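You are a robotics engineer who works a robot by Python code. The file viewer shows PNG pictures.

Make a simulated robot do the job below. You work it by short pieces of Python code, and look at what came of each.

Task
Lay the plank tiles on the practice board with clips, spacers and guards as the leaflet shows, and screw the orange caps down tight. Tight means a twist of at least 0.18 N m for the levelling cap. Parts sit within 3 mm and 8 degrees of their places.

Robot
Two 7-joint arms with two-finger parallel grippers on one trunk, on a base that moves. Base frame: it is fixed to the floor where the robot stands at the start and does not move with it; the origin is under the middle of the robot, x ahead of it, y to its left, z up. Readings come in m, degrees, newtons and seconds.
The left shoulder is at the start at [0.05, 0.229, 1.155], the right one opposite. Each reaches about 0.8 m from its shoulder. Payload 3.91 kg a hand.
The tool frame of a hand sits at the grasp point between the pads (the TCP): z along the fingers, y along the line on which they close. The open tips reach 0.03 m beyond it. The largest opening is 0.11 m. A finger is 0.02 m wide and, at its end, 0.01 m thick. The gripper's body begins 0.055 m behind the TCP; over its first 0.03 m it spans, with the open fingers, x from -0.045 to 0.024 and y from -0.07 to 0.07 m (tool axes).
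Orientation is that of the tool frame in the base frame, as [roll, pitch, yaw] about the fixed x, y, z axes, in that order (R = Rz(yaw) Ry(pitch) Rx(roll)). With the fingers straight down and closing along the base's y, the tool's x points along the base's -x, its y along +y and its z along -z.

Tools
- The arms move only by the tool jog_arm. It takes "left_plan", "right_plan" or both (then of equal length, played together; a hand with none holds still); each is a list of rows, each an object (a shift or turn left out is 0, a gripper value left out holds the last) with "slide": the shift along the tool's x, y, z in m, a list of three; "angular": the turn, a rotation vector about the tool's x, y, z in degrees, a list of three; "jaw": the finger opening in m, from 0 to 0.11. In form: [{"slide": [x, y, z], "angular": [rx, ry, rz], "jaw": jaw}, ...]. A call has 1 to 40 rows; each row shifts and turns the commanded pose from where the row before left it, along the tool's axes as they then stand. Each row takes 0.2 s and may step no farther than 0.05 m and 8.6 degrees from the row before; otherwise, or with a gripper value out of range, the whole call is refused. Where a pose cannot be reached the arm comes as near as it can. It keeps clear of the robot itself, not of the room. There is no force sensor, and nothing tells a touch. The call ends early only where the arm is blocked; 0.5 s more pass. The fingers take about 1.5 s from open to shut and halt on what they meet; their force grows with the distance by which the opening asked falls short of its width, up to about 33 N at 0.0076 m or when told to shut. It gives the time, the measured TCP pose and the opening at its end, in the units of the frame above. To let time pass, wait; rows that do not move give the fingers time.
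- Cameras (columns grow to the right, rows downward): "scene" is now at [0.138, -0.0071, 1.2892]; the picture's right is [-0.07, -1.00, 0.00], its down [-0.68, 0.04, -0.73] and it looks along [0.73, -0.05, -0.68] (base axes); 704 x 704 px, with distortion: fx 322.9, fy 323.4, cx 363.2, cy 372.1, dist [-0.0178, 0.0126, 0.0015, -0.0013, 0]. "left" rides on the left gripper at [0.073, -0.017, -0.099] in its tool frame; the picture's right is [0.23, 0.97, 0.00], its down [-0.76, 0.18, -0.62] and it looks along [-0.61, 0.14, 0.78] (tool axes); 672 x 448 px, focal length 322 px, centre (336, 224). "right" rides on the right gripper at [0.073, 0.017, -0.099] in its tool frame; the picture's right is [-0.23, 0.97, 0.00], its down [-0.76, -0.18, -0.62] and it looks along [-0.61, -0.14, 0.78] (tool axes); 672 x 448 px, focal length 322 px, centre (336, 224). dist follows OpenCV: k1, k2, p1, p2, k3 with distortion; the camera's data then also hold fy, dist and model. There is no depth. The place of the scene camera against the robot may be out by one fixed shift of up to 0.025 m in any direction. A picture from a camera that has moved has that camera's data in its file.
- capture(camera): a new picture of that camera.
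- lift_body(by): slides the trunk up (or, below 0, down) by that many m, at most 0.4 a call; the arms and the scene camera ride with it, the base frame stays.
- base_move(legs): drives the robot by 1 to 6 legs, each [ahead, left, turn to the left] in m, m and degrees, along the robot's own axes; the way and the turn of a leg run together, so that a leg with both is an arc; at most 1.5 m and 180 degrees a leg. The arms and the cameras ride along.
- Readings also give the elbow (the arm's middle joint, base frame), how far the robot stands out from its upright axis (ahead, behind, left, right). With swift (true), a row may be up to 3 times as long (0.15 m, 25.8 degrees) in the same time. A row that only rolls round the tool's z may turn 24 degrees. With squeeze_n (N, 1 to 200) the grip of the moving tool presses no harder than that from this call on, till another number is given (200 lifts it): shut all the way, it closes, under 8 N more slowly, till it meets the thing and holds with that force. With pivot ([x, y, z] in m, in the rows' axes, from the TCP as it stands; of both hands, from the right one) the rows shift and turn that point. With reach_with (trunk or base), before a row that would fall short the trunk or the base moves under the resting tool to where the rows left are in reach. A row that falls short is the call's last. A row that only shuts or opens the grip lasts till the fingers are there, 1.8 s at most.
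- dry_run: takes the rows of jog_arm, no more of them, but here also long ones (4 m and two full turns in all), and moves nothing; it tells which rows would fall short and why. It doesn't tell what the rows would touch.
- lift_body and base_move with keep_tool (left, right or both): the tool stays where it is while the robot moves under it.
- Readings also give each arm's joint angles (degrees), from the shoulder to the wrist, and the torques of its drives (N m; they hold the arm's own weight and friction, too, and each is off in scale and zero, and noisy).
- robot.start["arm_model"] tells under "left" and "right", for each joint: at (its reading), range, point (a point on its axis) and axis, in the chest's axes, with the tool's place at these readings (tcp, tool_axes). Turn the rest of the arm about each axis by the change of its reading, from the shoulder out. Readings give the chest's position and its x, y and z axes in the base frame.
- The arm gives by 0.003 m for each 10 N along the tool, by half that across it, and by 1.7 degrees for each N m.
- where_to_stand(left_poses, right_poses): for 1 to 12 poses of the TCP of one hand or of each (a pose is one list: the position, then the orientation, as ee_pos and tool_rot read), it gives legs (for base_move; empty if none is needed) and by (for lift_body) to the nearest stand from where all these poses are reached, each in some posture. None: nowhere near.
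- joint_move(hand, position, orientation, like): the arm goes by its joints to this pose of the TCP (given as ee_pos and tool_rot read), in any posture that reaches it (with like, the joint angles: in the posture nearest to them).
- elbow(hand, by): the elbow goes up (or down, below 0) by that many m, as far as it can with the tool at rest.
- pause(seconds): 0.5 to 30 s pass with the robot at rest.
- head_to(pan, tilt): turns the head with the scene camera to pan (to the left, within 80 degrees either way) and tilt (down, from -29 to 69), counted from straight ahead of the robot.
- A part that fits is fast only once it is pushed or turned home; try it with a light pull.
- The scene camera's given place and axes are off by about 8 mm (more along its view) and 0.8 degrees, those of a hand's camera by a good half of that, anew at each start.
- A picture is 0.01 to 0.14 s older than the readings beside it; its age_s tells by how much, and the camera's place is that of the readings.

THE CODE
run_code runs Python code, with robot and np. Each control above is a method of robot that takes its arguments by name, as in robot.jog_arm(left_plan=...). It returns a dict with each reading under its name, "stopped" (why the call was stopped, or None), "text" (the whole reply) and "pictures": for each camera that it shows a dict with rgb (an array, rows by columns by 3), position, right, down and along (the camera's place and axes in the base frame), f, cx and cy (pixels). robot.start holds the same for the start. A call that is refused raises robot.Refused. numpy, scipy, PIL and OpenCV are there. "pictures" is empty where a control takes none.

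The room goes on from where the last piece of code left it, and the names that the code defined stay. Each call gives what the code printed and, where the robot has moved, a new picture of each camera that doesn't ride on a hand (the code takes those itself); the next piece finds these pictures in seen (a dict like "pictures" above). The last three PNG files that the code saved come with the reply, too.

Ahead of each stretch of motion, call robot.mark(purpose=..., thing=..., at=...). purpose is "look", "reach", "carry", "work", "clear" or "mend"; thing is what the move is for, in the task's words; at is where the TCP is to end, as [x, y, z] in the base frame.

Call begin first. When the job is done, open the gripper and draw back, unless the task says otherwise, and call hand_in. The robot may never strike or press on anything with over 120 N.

Request:
begin()

```text
The code runs in /workdir/runs/start0.
time_s: 0.0
left_ee_pos: [0.3407, 0.0895, 1.1426]
left_tool_rot: [180.0, 0.0, 180.0]
left_gripper_width: 0.1098
left_joint angles: [112.9, 32.4, -80.5, 113.4, 116.9, -101.4, 85.3]
left_joint torques: [9.79, 0.31, 5.48, -1.71, -0.12, 0.13, -0.12]
left_elbow: [0.3005, 0.3785, 1.2653]
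right_ee_pos: [0.2986, -0.1899, 1.1084]
right_tool_rot: [-180.0, 0.2, -180.0]
right_gripper_width: 0.1102
right_joint angles: [109.1, 55.2, -77.8, 131.2, -63.0, 102.9, -99.6]
right_joint torques: [11.88, -1.95, 5.11, -3.45, 0.01, 0.01, -0.01]
right_elbow: [0.232, -0.4719, 1.223]
trunk travel left (down, up): [-0.375, 0.128]
robot x, y, heading: [0.0003, -0.0, -0.3]
stands out: [0.386, 0.295, 0.44, 0.535]
chest position: [-0.0002, 0.0001, 1.1551]
chest axes: [[1.0, 0.0, 0.0], [0.0, 1.0, 0.0], [0.0, 0.0, 1.0]]
head pan, tilt: [-3.8, 42.9]
at 0 s; pictures: scene
```

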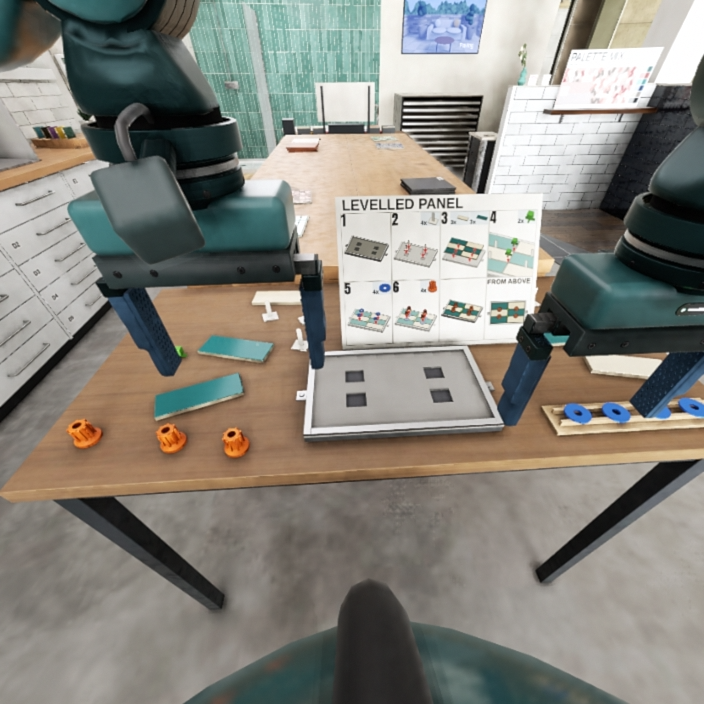

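```python
from PIL import Image
import cv2, json, os
def save(p,name,scale=1,crop=None):
    im=Image.fromarray(p['rgb'])
    if crop: im=im.crop(crop)
    if scale!=1: im=im.resize((int(im.width*scale),int(im.height*scale)),Image.LANCZOS)
    im.save(name)
print(os.getcwd())
print({k:(v if k!='pictures' else None) for k,v in robot.start.items()})
r=robot.capture(camera='scene'); print(r['text']); S0=r['pictures']['scene']
print({k:v for k,v in S0.items() if k!='rgb'})
L0=robot.capture(camera='left')['pictures']['left']
R0=robot.capture(camera='right')['pictures']['right']
print({k:v for k,v in L0.items() if k!='rgb'})
print({k:v for k,v in R0.items() if k!='rgb'})
save(S0,'a.png',5,(325,185,555,355))
save(L0,'b.png',2); save(R0,'c.png',2)
```

```text
/workdir/runs/start0
{'stopped': None, 'text': 'time_s: 0.0\nleft_ee_pos: [0.3407, 0.0895, 1.1426]\nleft_tool_rot: [180.0, 0.0, 180.0]\nleft_gripper_width: 0.1098\nleft_joint angles: [112.9, 32.4, -80.5, 113.4, 116.9, -101.4, 85.3]\nleft_joint torques: [9.79, 0.31, 5.48, -1.71, -0.12, 0.13, -0.12]\nleft_elbow: [0.3005, 0.3785, 1.2653]\nright_ee_pos: [0.2986, -0.1899, 1.1084]\nright_tool_rot: [-180.0, 0.2, -180.0]\nright_gripper_width: 0.1102\nright_joint angles: [109.1, 55.2, -77.8, 131.2, -63.0, 102.9, -99.6]\nright_joint torques: [11.88, -1.95, 5.11, -3.45, 0.01, 0.01, -0.01]\nright_elbow: [0.232, -0.4719, 1.223]\ntrunk travel left (down, up): [-0.375, 0.128]\nrobot x, y, heading: [0.0003, -0.0, -0.3]\nstands out: [0.386, 0.295, 0.44, 0.535]\nchest position: [-0.0002, 0.0001, 1.1551]\nchest axes: [[1.0, 0.0, 0.0], [0.0, 1.0, 0.0], [0.0, 0.0, 1.0]]\nhead pan, tilt: [-3.8, 42.9]', 'time_s': 0.0, 'left_ee_pos': [0.3407, 0.0895, 1.1426], 'left_tool_rot': [180.0, 0.0, 180.0], 'left_gripper_width': 0.1098, 'left_joint angles':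 [112.9, 32.4, -80.5, 113.4, 116.9, -101.4, 85.3], 'left_joint torques': [9.79, 0.31, 5.48, -1.71, -0.12, 0.13, -0.12], 'left_elbow': [0.3005, 0.3785, 1.2653], 'right_ee_pos': [0.2986, -0.1899, 1.1084], 'right_tool_rot': [-180.0, 0.2, -180.0], 'right_gripper_width': 0.1102, 'right_joint angles': [109.1, 55.2, -77.8, 131.2, -63.0, 102.9, -99.6], 'right_joint torques': [11.88, -1.95, 5.11, -3.45, 0.01, 0.01, -0.01], 'right_elbow': [0.232, -0.4719, 1.223], 'trunk travel left (down, up)': [-0.375, 0.128], 'robot x, y, heading': [0.0003, -0.0, -0.3], 'stands out': [0.386, 0.295, 0.44, 0.535], 'chest position': [-0.0002, 0.0001, 1.1551], 'chest axes': [[1.0, 0.0, 0.0], [0.0, 1.0, 0.0], [0.0, 0.0, 1.0]], 'head pan, tilt': [-3.8, 42.9], 'pictures': None, 'arm_model': {'left': {'at': [112.86, 32.42, -80.53, 113.4, 116.86, -101.37, 85.31], 'range': [[-66.0, 170.0], [-23.0, 147.0], [-147.0, 147.0], [2.0, 144.0], [-164.0, 164.0], [-115.0, 115.0], [-172.0, 172.0]], 'point': [[0.05, 0.1646, 0.0], [0.05, 0.229, 0.0], [0.1223, 0.2789, 0.0305], [0.2996, 0.3786, 0.1088], [0.3249, 0.288, 0.1366], [0.3411, 0.0887, 0.1769], [0.3411, 0.0886, 0.1219]], 'axis': [[0.0, -1.0, 0.0], [-0.3885, 0.0, 0.9214], [-0.7778, -0.5362, -0.3279], [0.4645, -0.1388, -0.8746], [-0.0796, 0.9771, -0.1974], [-0.9967, -0.0812, 0.0001], [0.0001, 0.0002, 1.0]], 'slides': [False, False, False, False, False, False, False], 'tcp': [0.3411, 0.0886, -0.0131], 'tool_axes': [[-1.0, 0.0005, 0.0001], [0.0005, 1.0, -0.0002], [-0.0001, -0.0002, -1.0]]}, 'right': {'at': [109.14, 55.16, -77.83, 131.24, -62.97, 102.93, -99.6], 'range': [[-66.0, 170.0], [-23.0, 147.0], [-147.0, 147.0], [2.0, 144.0], [-164.0, 164.0], [-115.0, 115.0], [-172.0, 172.0]], 'point': [[0.05, -0.1646, 0.0], [0.05, -0.229, 0.0], [0.1002, -0.3053, 0.0174], [0.2311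, -0.4723, 0.0673], [0.2638, -0.385, 0.0977], [0.2969, -0.189, 0.1434], [0.2971, -0.189, 0.0884]], 'axis': [[0.0, -1.0, 0.0], [0.3279, 0.0, -0.9447], [0.5396, -0.8208, 0.1873], [-0.484, -0.1204, 0.8668], [0.1622, 0.961, 0.2241], [-0.9859, 0.1671, -0.0029], [0.0029, -0.0001, -1.0]], 'slides': [False, False, False, False, False, False, False], 'tcp': [0.2975, -0.189, -0.0466], 'tool_axes': [[-1.0, 0.0003, -0.0029], [0.0003, 1.0, -0.0001], [0.0029, -0.0001, -1.0]]}}}
taken
{'position': array([ 0.138 , -0.0071,  1.2892]), 'right': array([-0.0654, -0.9979,  0.    ]), 'down': array([-0.6788,  0.0445, -0.733 ]), 'along': array([ 0.7314, -0.048 , -0.6803]), 'f': 322.9, 'cx': 363.2, 'cy': 372.1, 'fy': 323.4, 'dist': array([-0.0178,  0.0126,  0.0015, -0.0013,  0.    ]), 'model': 'radial', 'age_s': 0.036}
{'position': array([0.2671, 0.0719, 1.2394]), 'right': array([-2.270e-01,  9.739e-01,  6.000e-04]), 'down': array([0.7616, 0.1772, 0.6234]), 'along': array([ 0.607 ,  0.1419, -0.7819]), 'f': 322.1, 'cx': 336.0, 'cy': 224.0, 'age_s': 0.044}
{'position': array([ 0.2235, -0.171 ,  1.2073]), 'right': array([ 2.263e-01,  9.741e-01, -3.000e-04]), 'down': array([ 0.7602, -0.1764,  0.6252]), 'along': array([ 0.609 , -0.1418, -0.7804]), 'f': 322.1, 'cx': 336.0, 'cy': 224.0, 'age_s': 0.037}
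at 0 s; pictures: a.png, b.png, c.png
```

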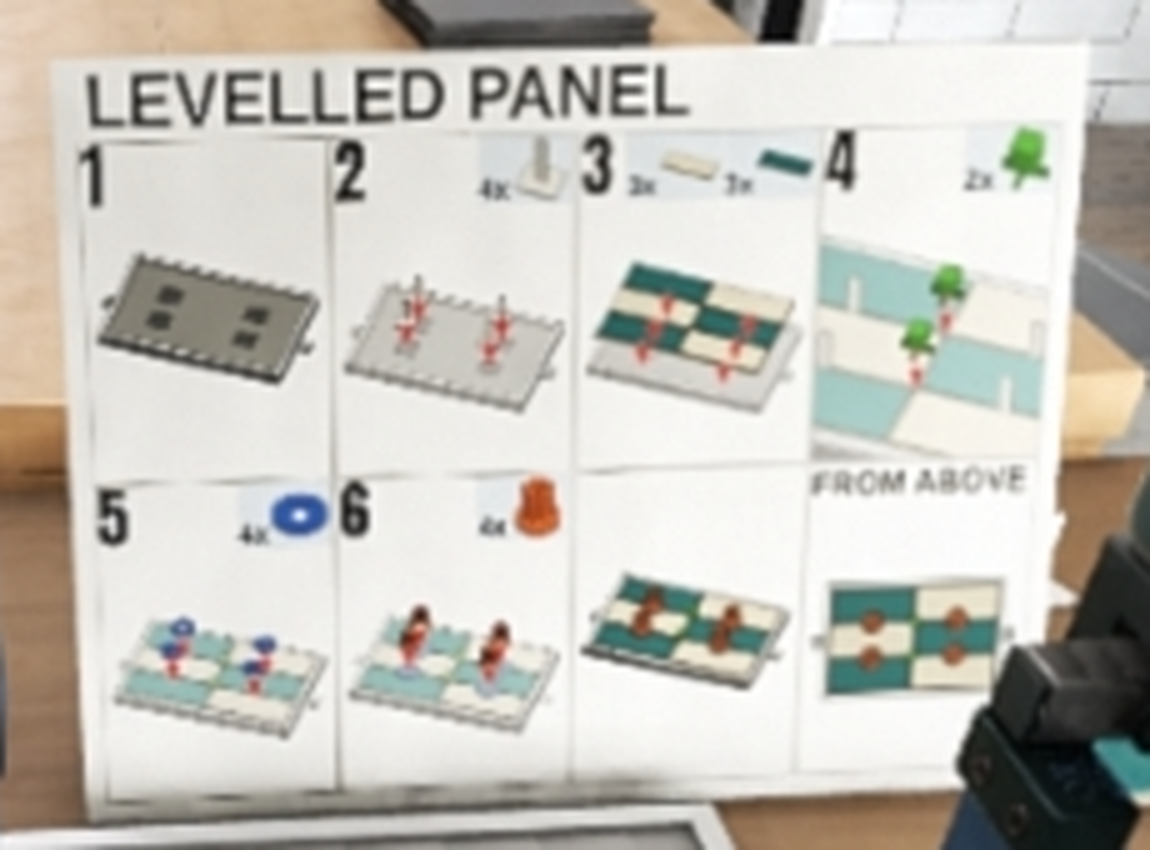

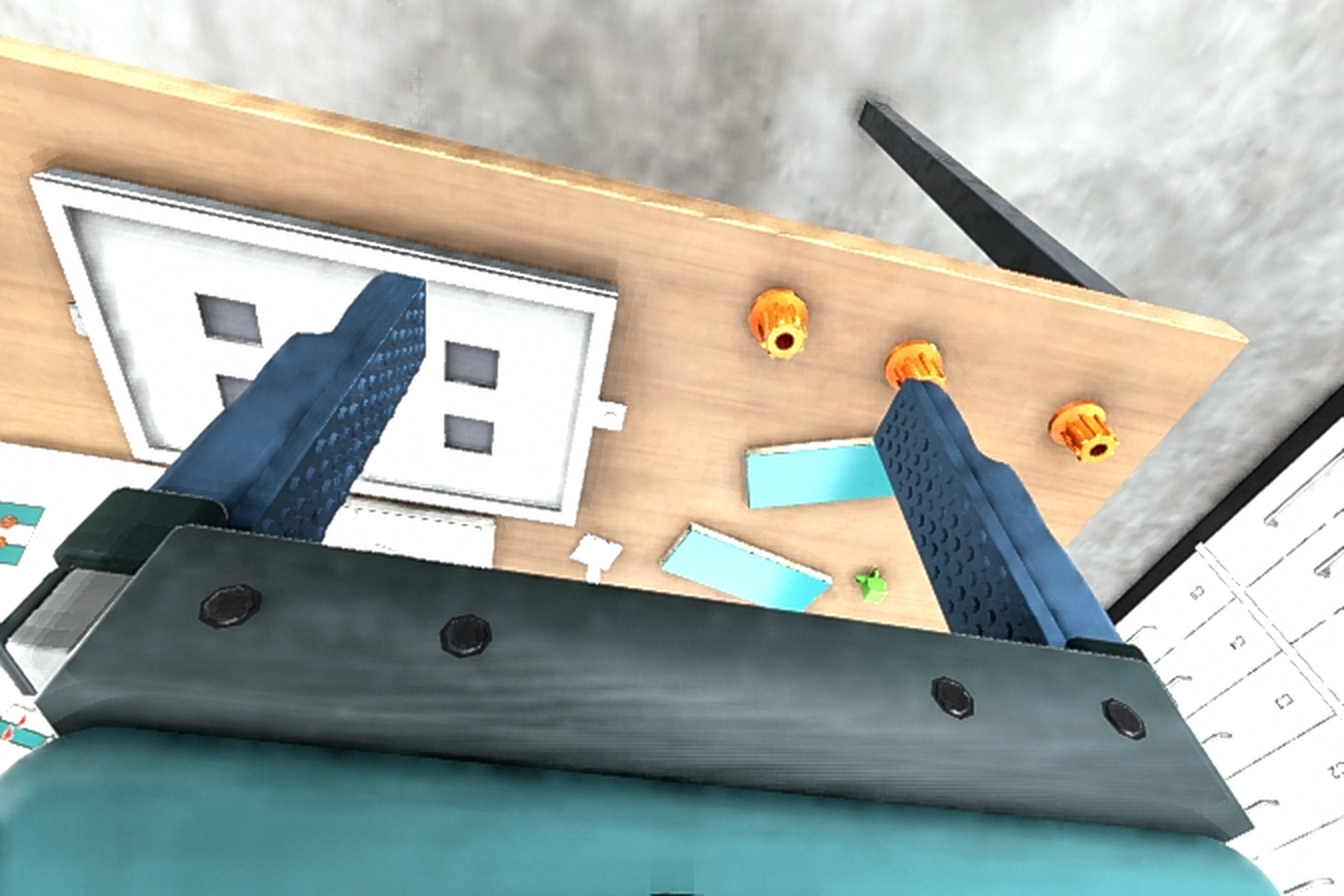

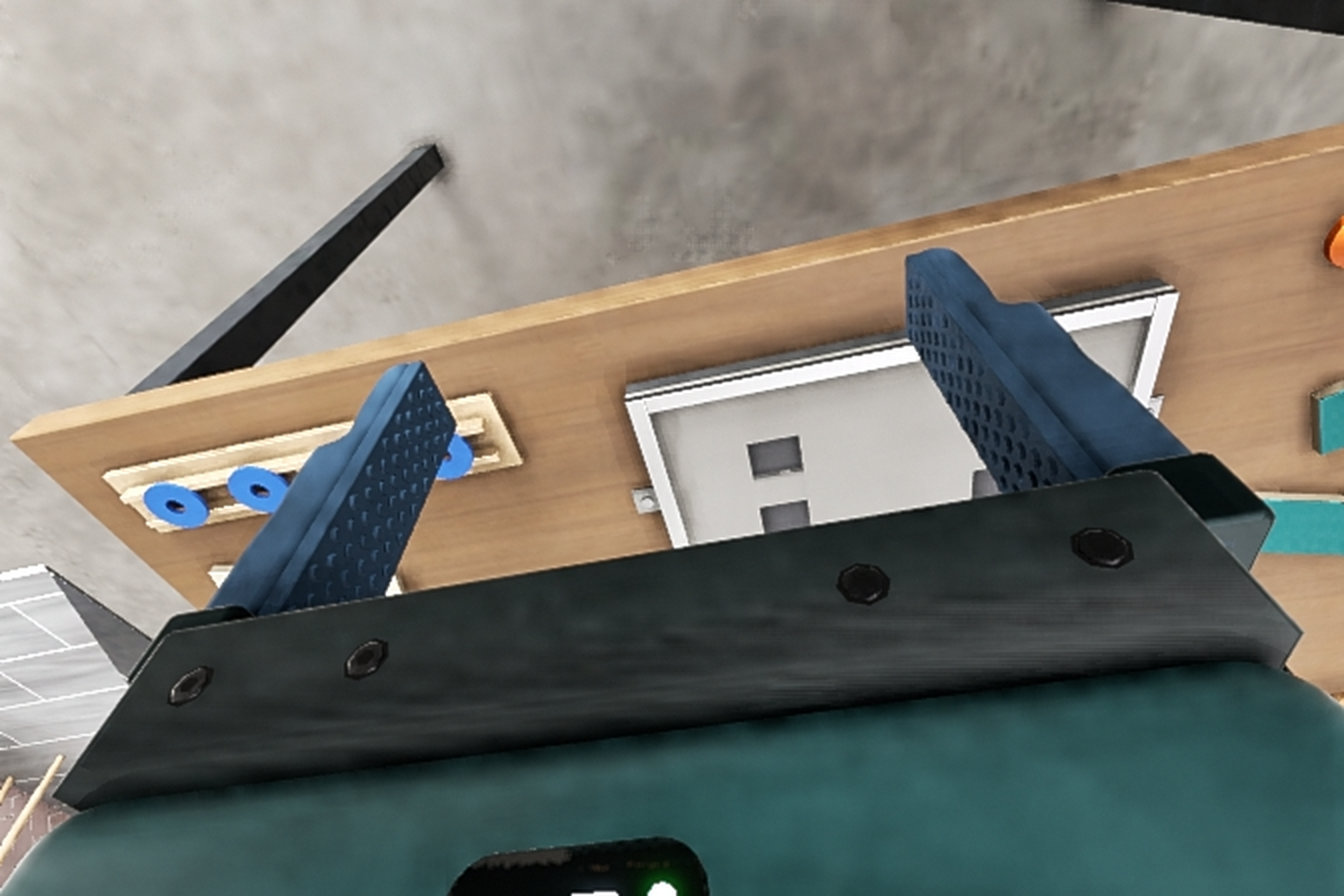

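```python
save(S0,'a.png',4,(40,260,360,500))
save(S0,'b.png',4,(280,300,560,470))
save(S0,'c.png',5,(490,270,704,470))
```

```text
at 0 s; pictures: a.png, b.png, c.png
```

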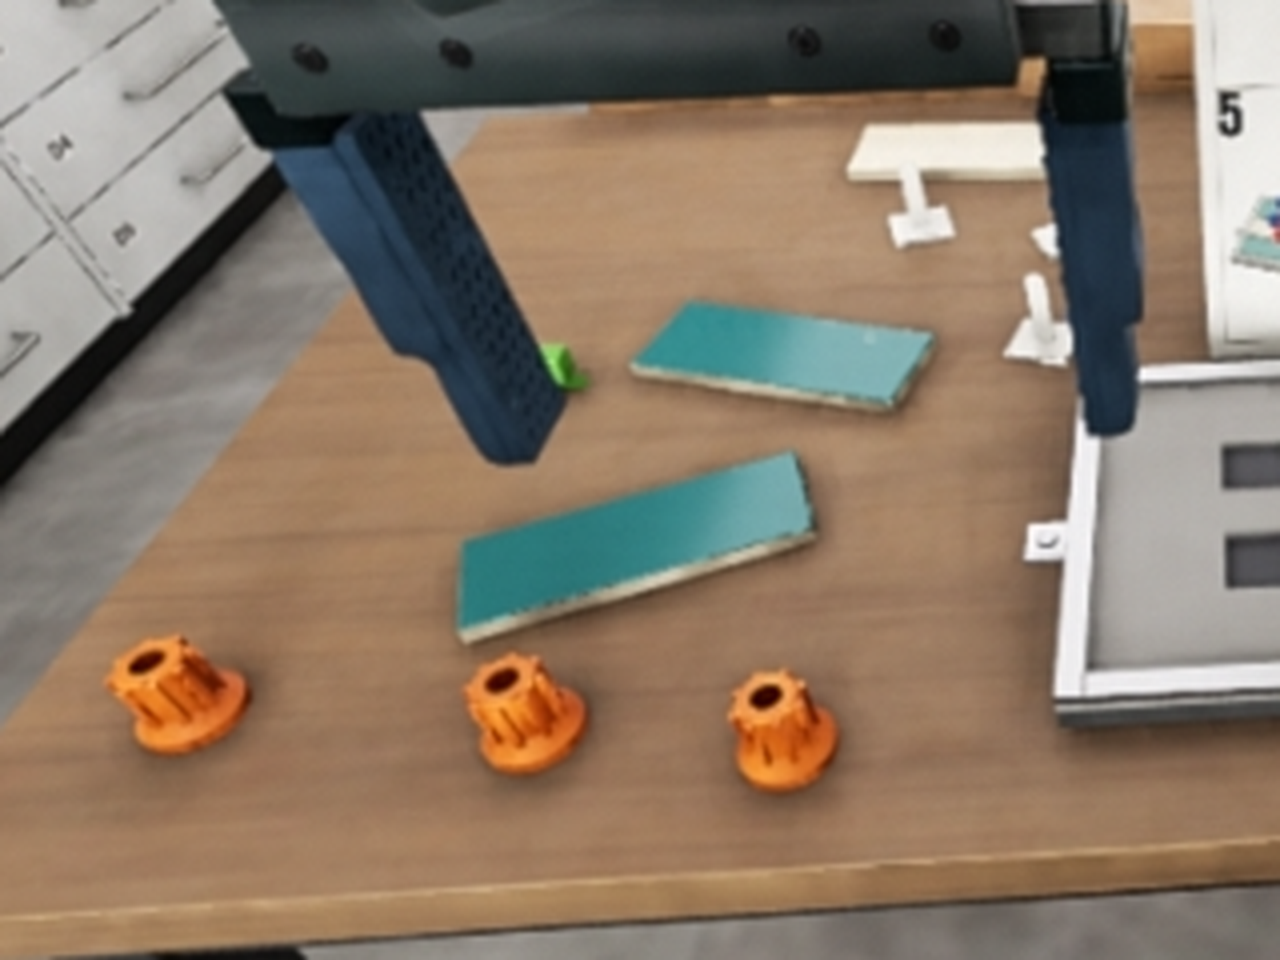

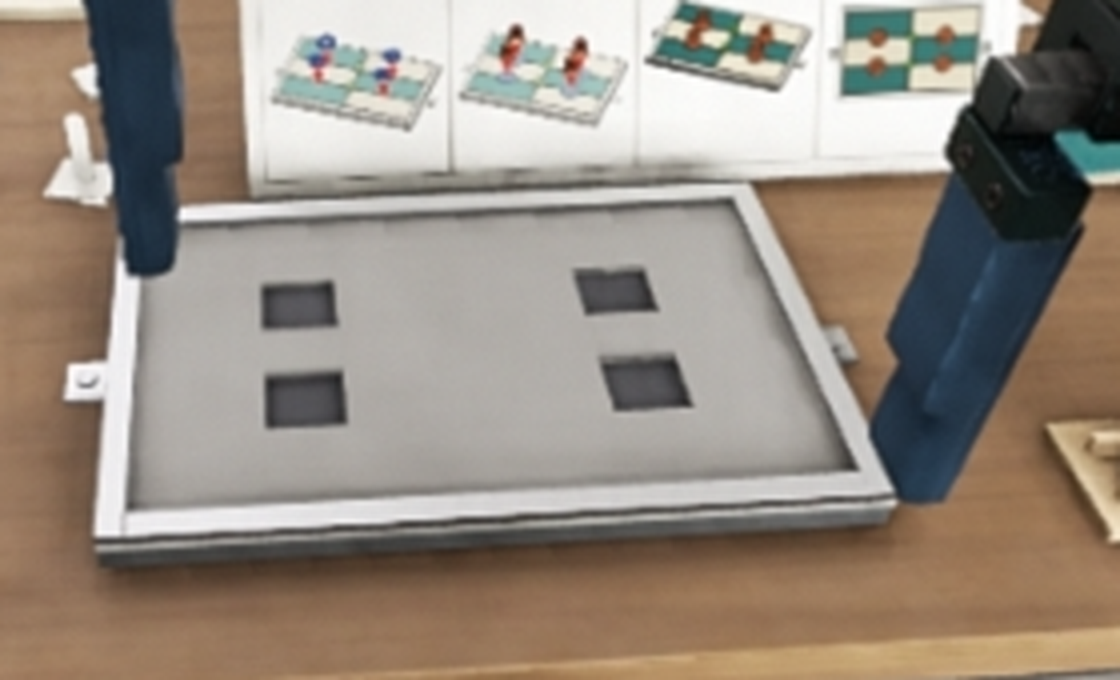

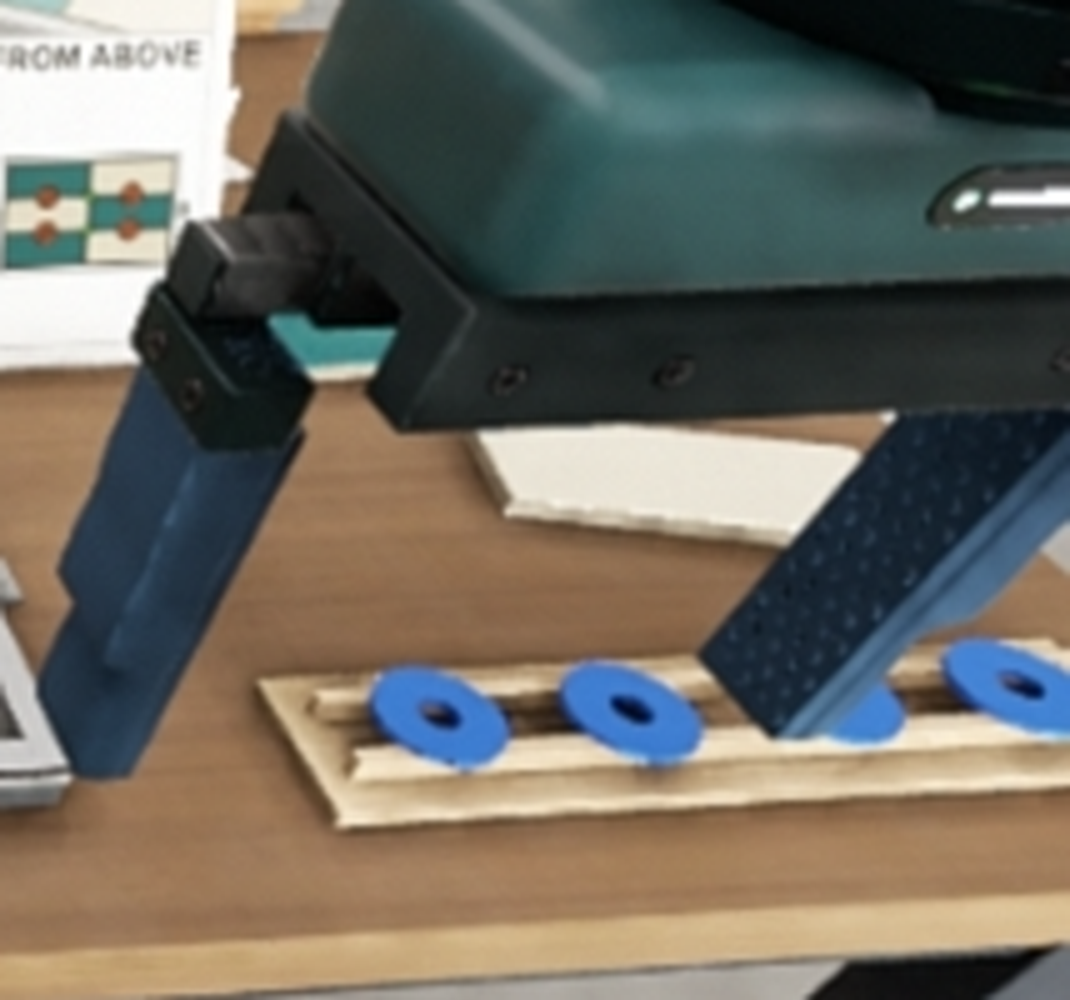

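```python
from scipy.spatial.transform import Rotation as Rot
from scipy.optimize import least_squares
np.set_printoptions(precision=4,suppress=True,linewidth=160)
def Kd(p):
    K=np.array([[p['f'],0,p['cx']],[0,p.get('fy',p['f']),p['cy']],[0,0,1.]])
    return K,np.array(p.get('dist',np.zeros(5)),float)
def camR(p):
    M=np.array([p['right'],p['down'],p['along']],float).T
    u,s,vt=np.linalg.svd(M); return u@vt
def ray(p,uv):
    K,d=Kd(p); n=cv2.undistortPoints(np.array([[uv]],float),K,d)[0,0]
    v=camR(p)@np.array([n[0],n[1],1.]); return np.array(p['position'],float),v/np.linalg.norm(v)
def onz(p,uv,z):
    o,v=ray(p,uv); return o+v*(z-o[2])/v[2]
def proj(p,X):
    X=np.atleast_2d(np.array(X,float)); K,d=Kd(p)
    c=(X-p['position'])@camR(p)
    return cv2.projectPoints(c,np.zeros(3),np.zeros(3),K,d)[0][:,0]
def tri(obs):
    A=np.zeros((3,3));b=np.zeros(3)
    for p,uv in obs:
        o,v=ray(p,uv); M=np.eye(3)-np.outer(v,v); A+=M;b+=M@o
    X=np.linalg.solve(A,b)
    return X,[ (proj(p,X)[0]-uv).round(1).tolist() for p,uv in obs]
def sc(x,y,s,ox,oy): return (ox+(x+.5)/s-.5,oy+(y+.5)/s-.5)
h=lambda x,y: sc(x,y,2,0,0)
b=lambda x,y: sc(x,y,4,280,300)
a=lambda x,y: sc(x,y,4,40,260)
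print('near left',tri([(S0,b(95,540)),(L0,h(617,296)),(R0,h(1178,291))]))
print('near left LR',tri([(L0,h(617,296)),(R0,h(1178,291))]))
print('near right',tri([(S0,b(895,497)),(L0,h(32,179)),(R0,h(626,400))]))
print('near right LR',tri([(L0,h(32,179)),(R0,h(626,400))]))
print('pocket nr',tri([(S0,b(646,382)),(L0,h(229,319)),(R0,h(776,456))]))
print('pocket nr',tri([(L0,h(229,319)),(R0,h(776,456))]))
print('pocket nl',tri([(S0,b(305,399)),(L0,h(471,364))]))
print('cap1',tri([(S0,a(765,696)),(L0,h(785,341))]))
print('cap3',tri([(S0,a(147,662)),(L0,h(1098,449))]))
print('table corner L',tri([(S0,(0,492)),(L0,h(1248,340))]))
print('tile corner',tri([(S0,a(810,528)),(L0,h(747,455))]))
```

```text
near left (array([0.4475, 0.0731, 0.866 ]), [[-3.7, 3.2], [-4.3, -0.1], [-0.2, 3.3]])
near left LR (array([0.4497, 0.0787, 0.8573]), [[0.2, -0.6], [-0.1, 0.7]])
near right (array([ 0.4517, -0.2562,  0.8623]), [[-2.3, 2.2], [-3.0, -1.7], [-0.7, 3.4]])
near right LR (array([ 0.4525, -0.2558,  0.8578]), [[0.8, -2.0], [-0.0, 1.9]])
pocket nr (array([ 0.5212, -0.1672,  0.8618]), [[-2.9, 2.7], [-3.6, -0.5], [-0.8, 3.1]])
pocket nr (array([ 0.5231, -0.1656,  0.8558]), [[0.5, -1.2], [-0.0, 1.2]])
pocket nl (array([ 0.5319, -0.0161,  0.8507]), [[-1.9, 2.3], [-3.2, 2.2]])
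cap1 (array([0.4442, 0.1791, 0.8876]), [[-3.7, 1.3], [-4.4, 0.7]])
cap3 (array([0.4558, 0.3925, 0.9162]), [[-2.7, -0.5], [-2.6, -1.0]])
table corner L (array([0.3787, 0.466 , 0.8794]), [[-3.4, -0.5], [-2.9, -1.1]])
tile corner (array([0.5561, 0.1916, 0.8624]), [[-3.1, 1.4], [-3.7, 0.9]])
at 0 s; pictures: none, as the robot has not moved
```

```python
S0c=dict(S0)
for n,uv in dict(clipA=(270,317),clipB=(300,346),clipC=(304,321),clipD=(537,303),creamL1=(252,303),tealFar=(235,349),tealNear=(199,396),green=(181,354),cap3=(87,437),cap2=(173,441),cap1=(236,446),g1=(578,413),g4=(695,408),creamR=(625,367),tealR=(555,340),bfl=(311,353),bfr=(467,346),bnl=(304,436),bnr=(504,425),leafL=(342,349),leafR=(540,343),tabfar=(162,289),tabnear=(352,480)).items():
    print(n,onz(S0,uv,0.848))
print(robot.where_to_stand(left_poses=[[0.78,0.15,0.875,180,0,180],[0.44,0.43,0.88,180,0,180],[0.5,-0.17,0.88,180,0,180],[0.5,-0.02,0.88,180,0,180]],right_poses=[[0.76,-0.43,0.875,180,0,180],[0.47,-0.6,0.88,180,0,180],[0.5,-0.02,0.88,180,0,180]]))
```

```text
clipA [0.8266 0.1779 0.848 ]
clipB [0.7057 0.095  0.848 ]
clipC [0.8033 0.093  0.848 ]
clipD [ 0.8496 -0.5129  0.848 ]
creamL1 [0.8967 0.2347 0.848 ]
tealFar [0.7047 0.2358 0.848 ]
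tealNear [0.5674 0.2714 0.848 ]
green [0.6953 0.3479 0.848 ]
cap3 [0.4856 0.4284 0.848 ]
cap2 [0.4679 0.2833 0.848 ]
cap1 [0.4513 0.178  0.848 ]
g1 [ 0.4813 -0.4131  0.848 ]
g4 [ 0.4794 -0.6315  0.848 ]
creamR [ 0.5934 -0.5789  0.848 ]
tealR [ 0.6911 -0.4796  0.848 ]
bfl [0.6798 0.0696 0.848 ]
bfr [ 0.6819 -0.2725  0.848 ]
bnl [0.4638 0.0697 0.848 ]
bnr [ 0.464  -0.2705  0.848 ]
leafL [0.689 0.003 0.848]
leafR [ 0.6824 -0.4401  0.848 ]
tabfar [0.9907 0.5007 0.848 ]
tabnear [ 0.3799 -0.0064  0.848 ]
{'stopped': None, 'text': 'legs: [[0.225, -0.15, 0.0]]\nby: 0.0', 'legs': [[0.225, -0.15, 0.0]], 'by': 0.0, 'pictures': {}}
at 0 s; pictures: scene
```

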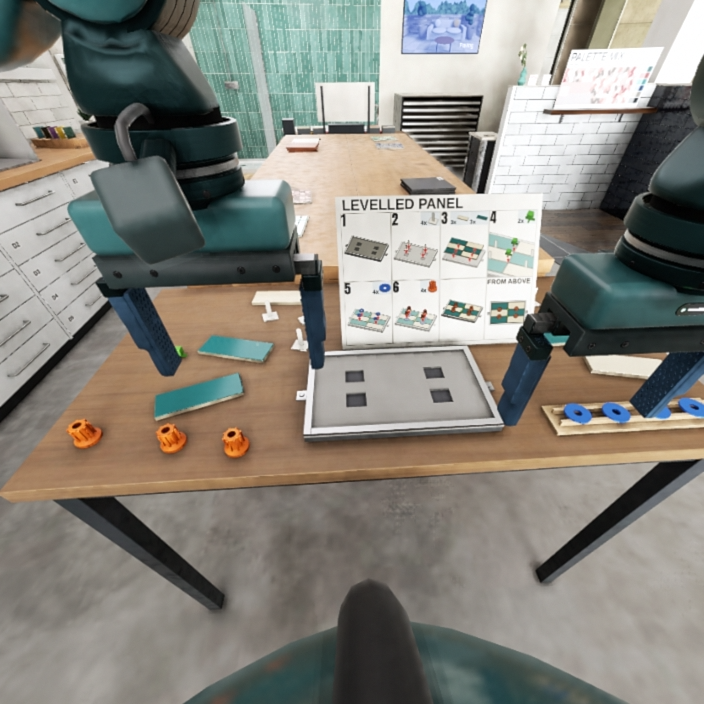

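```python
from scipy.spatial.transform import Slerp
import pickle
ST={k:v for k,v in robot.start.items() if k!='pictures'}
def upd(r):
    for k,v in r.items():
        if k not in('pictures','text'): ST[k]=v
    return r
def pose(hd): return np.array(ST[hd+'_ee_pos'],float),Rot.from_euler('xyz',ST[hd+'_tool_rot'],degrees=True).as_matrix()
D0=np.diag([-1.,1,-1])
def Rz(a): return Rot.from_euler('z',a,degrees=True).as_matrix()
def Ry(a): return Rot.from_euler('y',a,degrees=True).as_matrix()
def Rx(a): return Rot.from_euler('x',a,degrees=True).as_matrix()
def Rd(psi): return Rz(psi)@D0
def eul(R): return Rot.from_matrix(R).as_euler('xyz',degrees=True).tolist()
def psi_of(R): return np.degrees(np.arctan2(-R[1,0],-R[0,0]))
CMD={hd:pose(hd) for hd in('left','right')}
def mkrows(start,wps,v=0.04,w=7.5,blend=0.03,ease=True):
    """wps: list of (pos,R or None,jaw or None[,v]); dense path with rounded corners, sampled into rows"""
    P=[np.array(start[0],float)];Rs=[start[1]];J=[None];V=[v]
    for wp in wps:
        P.append(np.array(wp[0],float));Rs.append(Rs[-1] if wp[1] is None else wp[1]);J.append(wp[2] if len(wp)>2 else None);V.append(wp[3] if len(wp)>3 else v)
    T=[0]
    for i in range(1,len(P)):
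        an=np.degrees(Rot.from_matrix(Rs[i-1].T@Rs[i]).magnitude())
        T.append(T[-1]+max(np.linalg.norm(P[i]-P[i-1])/V[i],an/w,1e-3))
    T=np.array(T);P=np.array(P);sl=Slerp(T,Rot.from_matrix(Rs))
    def pos(t):
        p=np.array([np.interp(t,T,P[:,k]) for k in range(3)])
        for i in range(1,len(P)-1):
            l0=np.linalg.norm(P[i]-P[i-1]);l1=np.linalg.norm(P[i+1]-P[i])
            if l0<1e-6 or l1<1e-6: continue
            d=min(blend,l0*.45,l1*.45); t0=T[i]-(T[i]-T[i-1])*d/l0; t1=T[i]+(T[i+1]-T[i])*d/l1
            if t0<t<t1:
                u=.5*(t-t0)/(T[i]-t0) if t<T[i] else .5+.5*(t-T[i])/(t1-T[i])
                A=P[i]+(P[i-1]-P[i])*d/l0;B=P[i]+(P[i+1]-P[i])*d/l1
                p=(1-u)**2*A+2*u*(1-u)*P[i]+u*u*B
        return p
    n=max(1,int(np.ceil(T[-1]-1e-6)))
    wts=np.ones(n)
    if ease and n>=3: wts=np.ones(n+1); wts[0]=wts[-1]=.5
    ts=np.cumsum(wts)/wts.sum()*T[-1]
    rows=[];p,R=P[0],Rs[0];poses=[];tp=0
    for t in ts:
        t=min(t,T[-1]);q=pos(t);Q=sl(t).as_matrix()
        row={'slide':(R.T@(q-p)).tolist(),'angular':np.degrees(Rot.from_matrix(R.T@Q).as_rotvec()).tolist()}
        for i in range(1,len(P)):
            if J[i] is not None and T[i-1]<=(t+tp)/2+1e-9: row['jaw']=J[i]
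        rows.append(row);p,R=q,Q;poses.append((q,Q));tp=t
    return rows,poses
def show(hd):
    p,R=pose(hd);c=CMD[hd]
    print(hd,'p',p,'psi %.1f'%psi_of(R),'tiltvec',R[:2,2].round(3),'err mm',((p-c[0])*1e3).round(1),'rot err',np.degrees(Rot.from_matrix(R@c[1].T).as_rotvec()).round(1),'jaw',ST[hd+'_gripper_width'],'\n   q',ST[hd+'_joint angles'],'tq',ST[hd+'_joint torques'],'elbow',ST[hd+'_elbow'])
def go(left=None,right=None,dry=False,kw={},quiet=False,**o):
    plans={};ends={}
    for hd,w in(('left',left),('right',right)):
        if w: plans[hd],ps=mkrows(CMD[hd],w,**o); ends[hd]=ps[-1]
    n=max(len(r) for r in plans.values())
    for hd in plans: plans[hd]+= [{'slide':[0,0,0]} for _ in range(n-len(plans[hd]))]
    if dry:
        r=robot.dry_run(**{hd+'_plan':plans[hd] for hd in plans}); print(n,'rows:',r['text']); return r
    for i in range(0,n,40):
        r=upd(robot.jog_arm(**{hd+'_plan':plans[hd][i:i+40] for hd in plans},**kw))
        if r['stopped']: break
    for hd in plans: CMD[hd]=ends[hd]
    if r['stopped']:
        print('STOPPED',r['stopped'],r['text'])
    if not quiet:
        for hd in plans: show(hd)
        print('t',ST['time_s'],'chest',ST['chest position'])
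    return r
PICS={'S0':S0,'L0':L0,'R0':R0}
L0['tcp']=pose('left');R0['tcp']=pose('right');L0['cam']='left';R0['cam']='right';S0['cam']='scene'
def cap(cam,name):
    p=robot.capture(camera=cam)['pictures'][cam];p['cam']=cam
    if cam!='scene': p['tcp']=pose(cam);p['jaw']=ST[cam+'_gripper_width']
    PICS[name]=p;globals()[name]=p;return p
robot.mark(purpose='reach',thing='clips',at=[0.38,0.32,1.12])
r=go(left=[([0.38,0.32,1.12],Rd(0),None)],right=[([0.36,-0.48,1.12],Rd(0),None)])
print(r['text']); print(r['pictures'].keys())
cap('scene','S1');cap('left','L1');cap('right','R1')
save(S1,'a.png',2,(0,150,704,550));save(L1,'b.png',2);save(R1,'c.png',2)
```

```text
left p [0.3807 0.3188 1.1185] psi -0.0 tiltvec [0. 0.] err mm [ 0.7 -1.2 -1.5] rot err [ 0. -0. -0.] jaw 0.1098 
   q [104.5, 68.2, -78.2, 112.0, 105.3, -111.1, 47.2] tq [8.37, -1.95, 5.59, -0.47, -0.09, 0.11, -0.11] elbow [0.1777, 0.5109, 1.1962]
right p [ 0.3588 -0.4799  1.1212] psi 0.0 tiltvec [0.002 0.002] err mm [-1.2  0.1  1.2] rot err [ 0.1 -0.1  0. ] jaw 0.1102 
   q [113.6, 84.9, -87.3, 99.4, -83.1, 115.3, -163.8] tq [8.53, -7.17, 6.27, -0.18, -0.09, 0.01, 0.04] elbow [0.0944, -0.537, 1.1773]
t 2.4 chest [0.0002, -0.001, 1.1574]
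time_s: 2.4
left_ee_pos: [0.3807, 0.3188, 1.1185]
left_tool_rot: [180.0, 0.0, 180.0]
left_gripper_width: 0.1098
left_joint angles: [104.5, 68.2, -78.2, 112.0, 105.3, -111.1, 47.2]
left_joint torques: [8.37, -1.95, 5.59, -0.47, -0.09, 0.11, -0.11]
left_elbow: [0.1777, 0.5109, 1.1962]
right_ee_pos: [0.3588, -0.4799, 1.1212]
right_tool_rot: [179.9, 0.1, -180.0]
right_gripper_width: 0.1102
right_joint angles: [113.6, 84.9, -87.3, 99.4, -83.1, 115.3, -163.8]
right_joint torques: [8.53, -7.17, 6.27, -0.18, -0.09, 0.01, 0.04]
right_elbow: [0.0944, -0.537, 1.1773]
left joints allow a turn about the tool's z of: [220.0, -120.0]
right joints allow a turn about the tool's z of: [330.0, 0.0]
trunk travel left (down, up): [-0.375, 0.128]
robot x, y, heading: [0.0003, -0.0, -0.3]
stands out: [0.429, 0.295, 0.575, 0.59]
chest position: [0.0002, -0.001, 1.1574]
chest axes: [[1.0, 0.0, 0.0], [0.0, 1.0, 0.0], [0.0, 0.0, 1.0]]
head pan, tilt: [-3.8, 42.9]
dict_keys([])
at 2 s; pictures: scene, a.png, b.png, c.png
```

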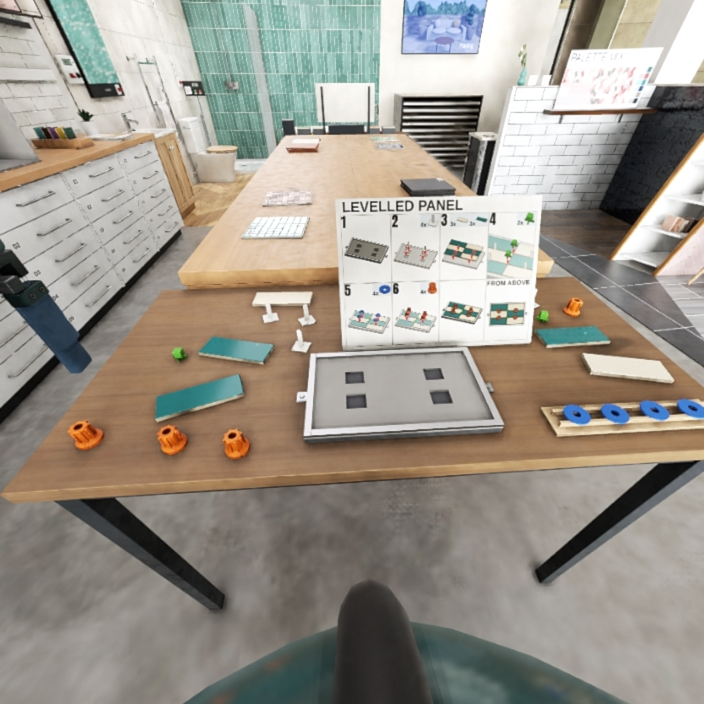

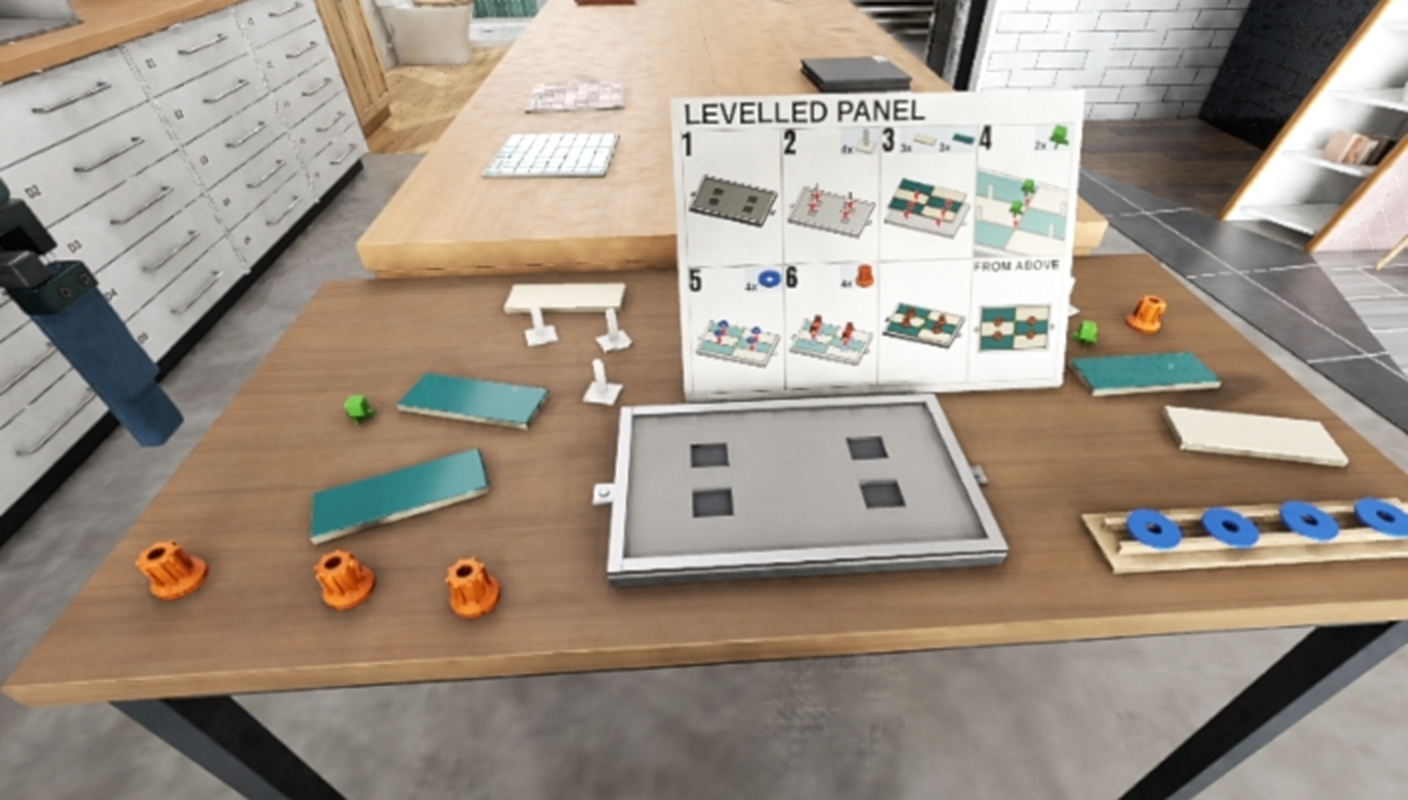

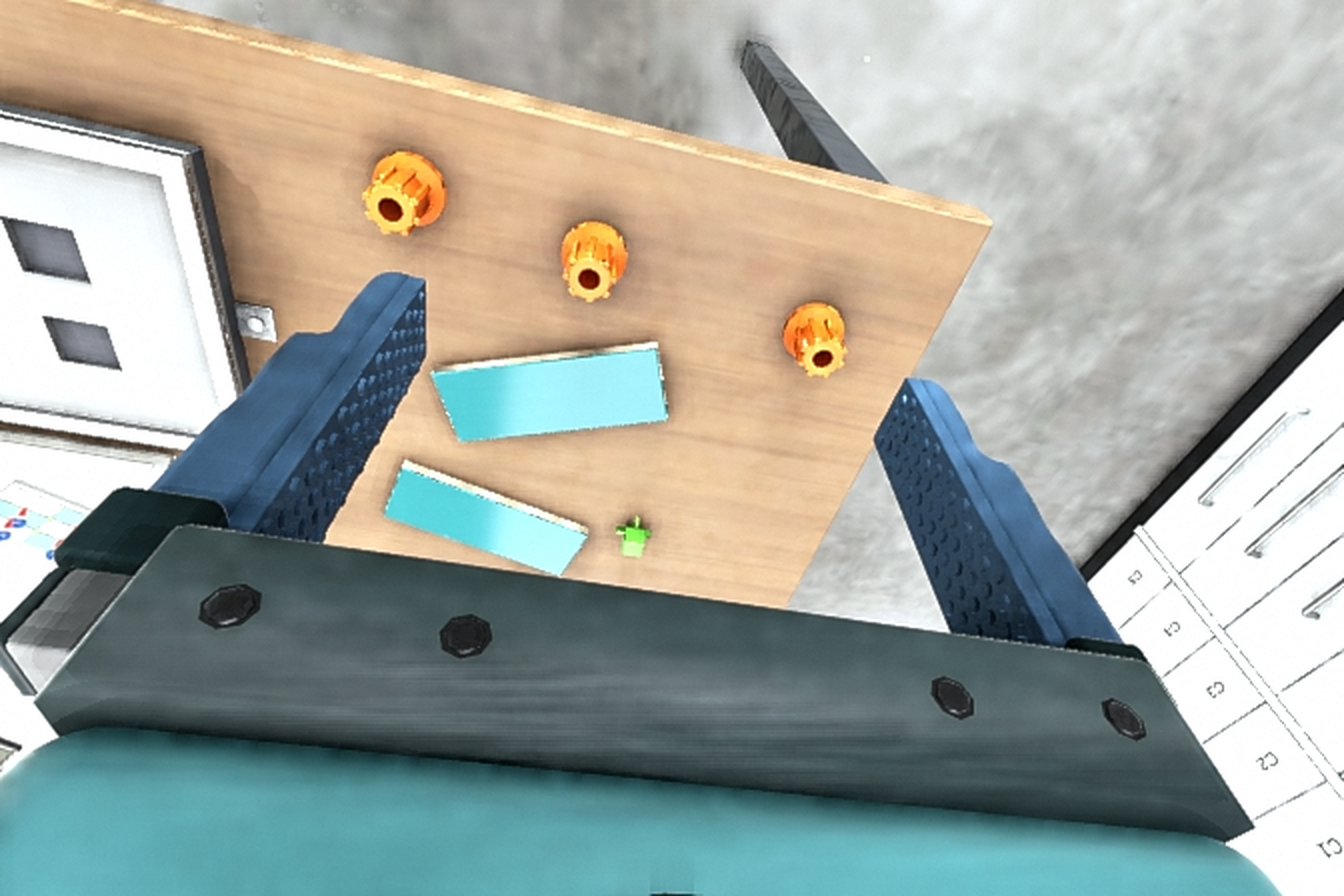

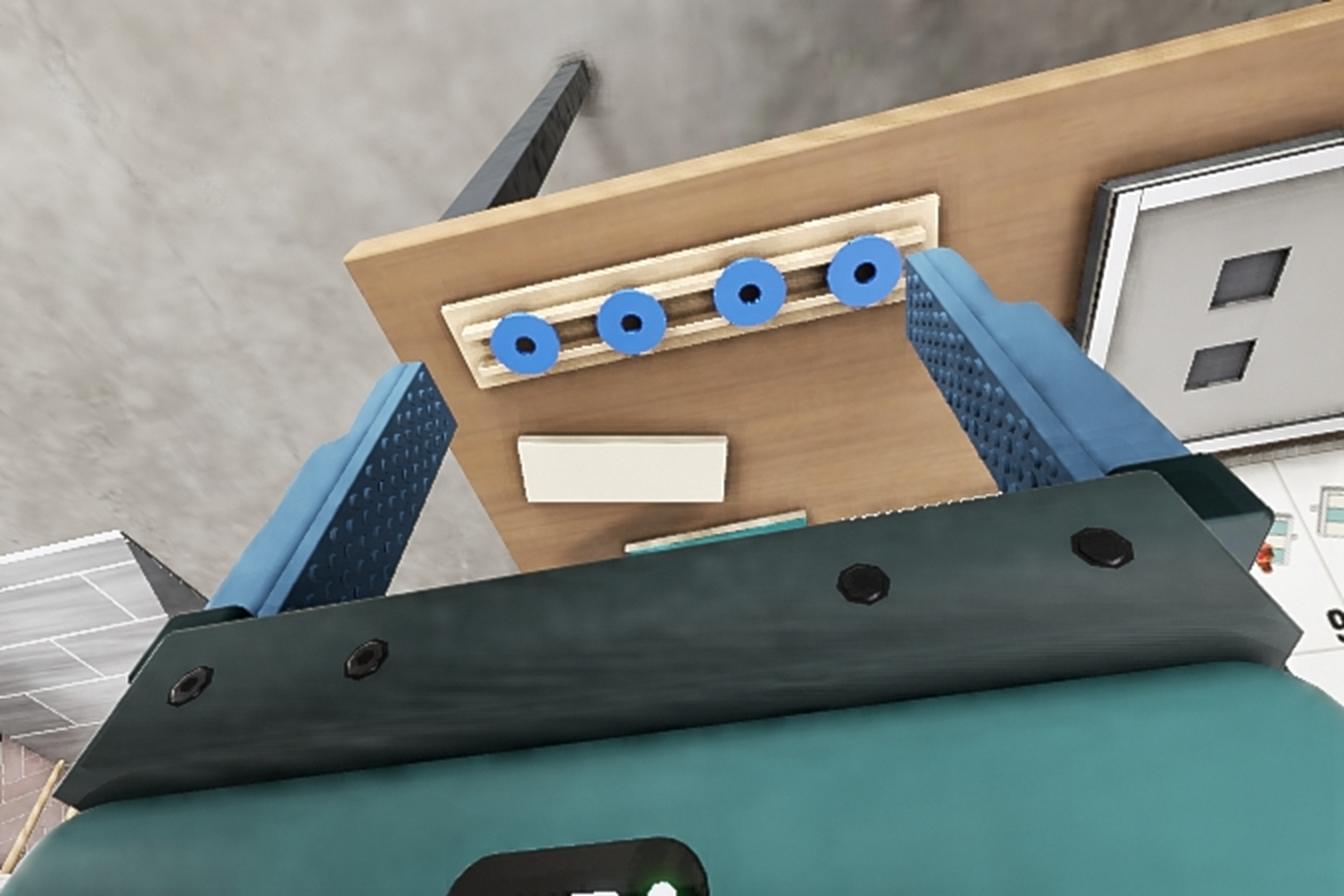

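```python
s=lambda x,y: sc(x,y,2,0,150)
BL=onz(S1,s(685,398),0.845);BR=onz(S1,s(1062,386),0.845);print(BL,BR)
for uv,B in((s(671,99),BL),(s(1084,90),BR)):
    o,v=ray(S1,uv); print(o+v*(B[1]-o[1])/v[1])
oL,vL=ray(S1,s(671,99));oR,vR=ray(S1,s(1084,90))
for z in(1.05,1.08,1.11,1.14):
    A_=onz(S1,s(671,99),z);B_=onz(S1,s(1084,90),z);print(z,A_,B_,np.linalg.norm(A_-B_))
print('feet',onz(S1,(217,606),0),onz(S1,(543,580),0))
print('L',tri([(L0,h(865,105)),(L1,h(750,45))]),'R',tri([(R0,h(432,148)),(R1,h(575,62))]))
print('table corner',tri([(L0,h(1248,340)),(L1,h(992,225))]),tri([(R0,h(12,438)),(R1,h(345,261))]))
print('caps',tri([(L0,h(785,341)),(L1,h(390,209))]),tri([(L0,h(1098,449)),(L1,h(822,358))]))
print('guards',tri([(R0,h(176,505)),(R1,h(524,345))]),tri([(R0,h(260,489)),(R1,h(631,323))]))
print('pocket',tri([(R0,h(776,456)),(R1,h(1251,278))]),tri([(L0,h(471,364)),(L1,h(47,250))]))
for n,uv in dict(cap4=(1146,320),greenR=(1085,337),tealR=(1146,373),creamFar=(566,297),clipA=(540,336),clipC=(614,343),clipB=(603,394),clipD=(1065,310)).items(): print(n,onz(S1,s(*uv),0.85))
save(S1,'a.png',8,(480,270,640,390))
```

```text
[0.6981 0.0026 0.845 ] [ 0.6928 -0.4257  0.845 ]
[0.8704 0.0026 1.1028]
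[ 0.8494 -0.4257  1.111 ]
1.05 [1.0738 0.0053 1.05  ] [ 1.0878 -0.5661  1.05  ] 0.5715062008774715
1.08 [0.9581 0.0037 1.08  ] [ 0.9705 -0.497   1.08  ] 0.5008917609008481
1.11 [0.8425 0.0022 1.11  ] [ 0.8531 -0.4279  1.11  ] 0.4302773209242246
1.14 [0.7269 0.0007 1.14  ] [ 0.7357 -0.3589  1.14  ] 0.3596628809476018
feet [0.4256 0.4588 0.    ] [ 0.4255 -0.6562  0.    ]
L (array([ 0.4167,  0.4538, -0.0174]), [[0.1, -0.1], [-0.1, 0.2]]) R (array([ 0.4155, -0.6546, -0.0169]), [[-0.4, -0.6], [0.3, 0.7]])
table corner (array([0.3923, 0.5116, 0.8426]), [[-0.9, 1.0], [0.8, -1.3]]) (array([ 0.3882, -0.683 ,  0.8516]), [[0.4, 0.4], [-0.4, -0.5]])
caps (array([0.4454, 0.1852, 0.8842]), [[-0.4, 1.2], [0.3, -1.6]]) (array([0.479 , 0.433 , 0.8808]), [[-0.5, 1.0], [0.4, -1.2]])
guards (array([ 0.4573, -0.5945,  0.869 ]), [[0.0, 0.0], [-0.0, -0.0]]) (array([ 0.4583, -0.5269,  0.8678]), [[0.1, 0.1], [-0.1, -0.2]])
pocket (array([ 0.5186, -0.1653,  0.8585]), [[0.0, 0.0], [-0.0, -0.0]]) (array([ 0.5199, -0.009 ,  0.8657]), [[-0.4, 1.6], [0.4, -2.0]])
cap4 [ 0.8146 -0.5922  0.85  ]
greenR [ 0.7811 -0.4943  0.85  ]
tealR [ 0.7044 -0.5299  0.85  ]
creamFar [0.9184 0.1578 0.85  ]
clipA [0.8257 0.1787 0.85  ]
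clipC [0.8041 0.0866 0.85  ]
clipB [0.7049 0.0925 0.85  ]
clipD [ 0.8444 -0.4981  0.85  ]
at 2 s; pictures: a.png
```

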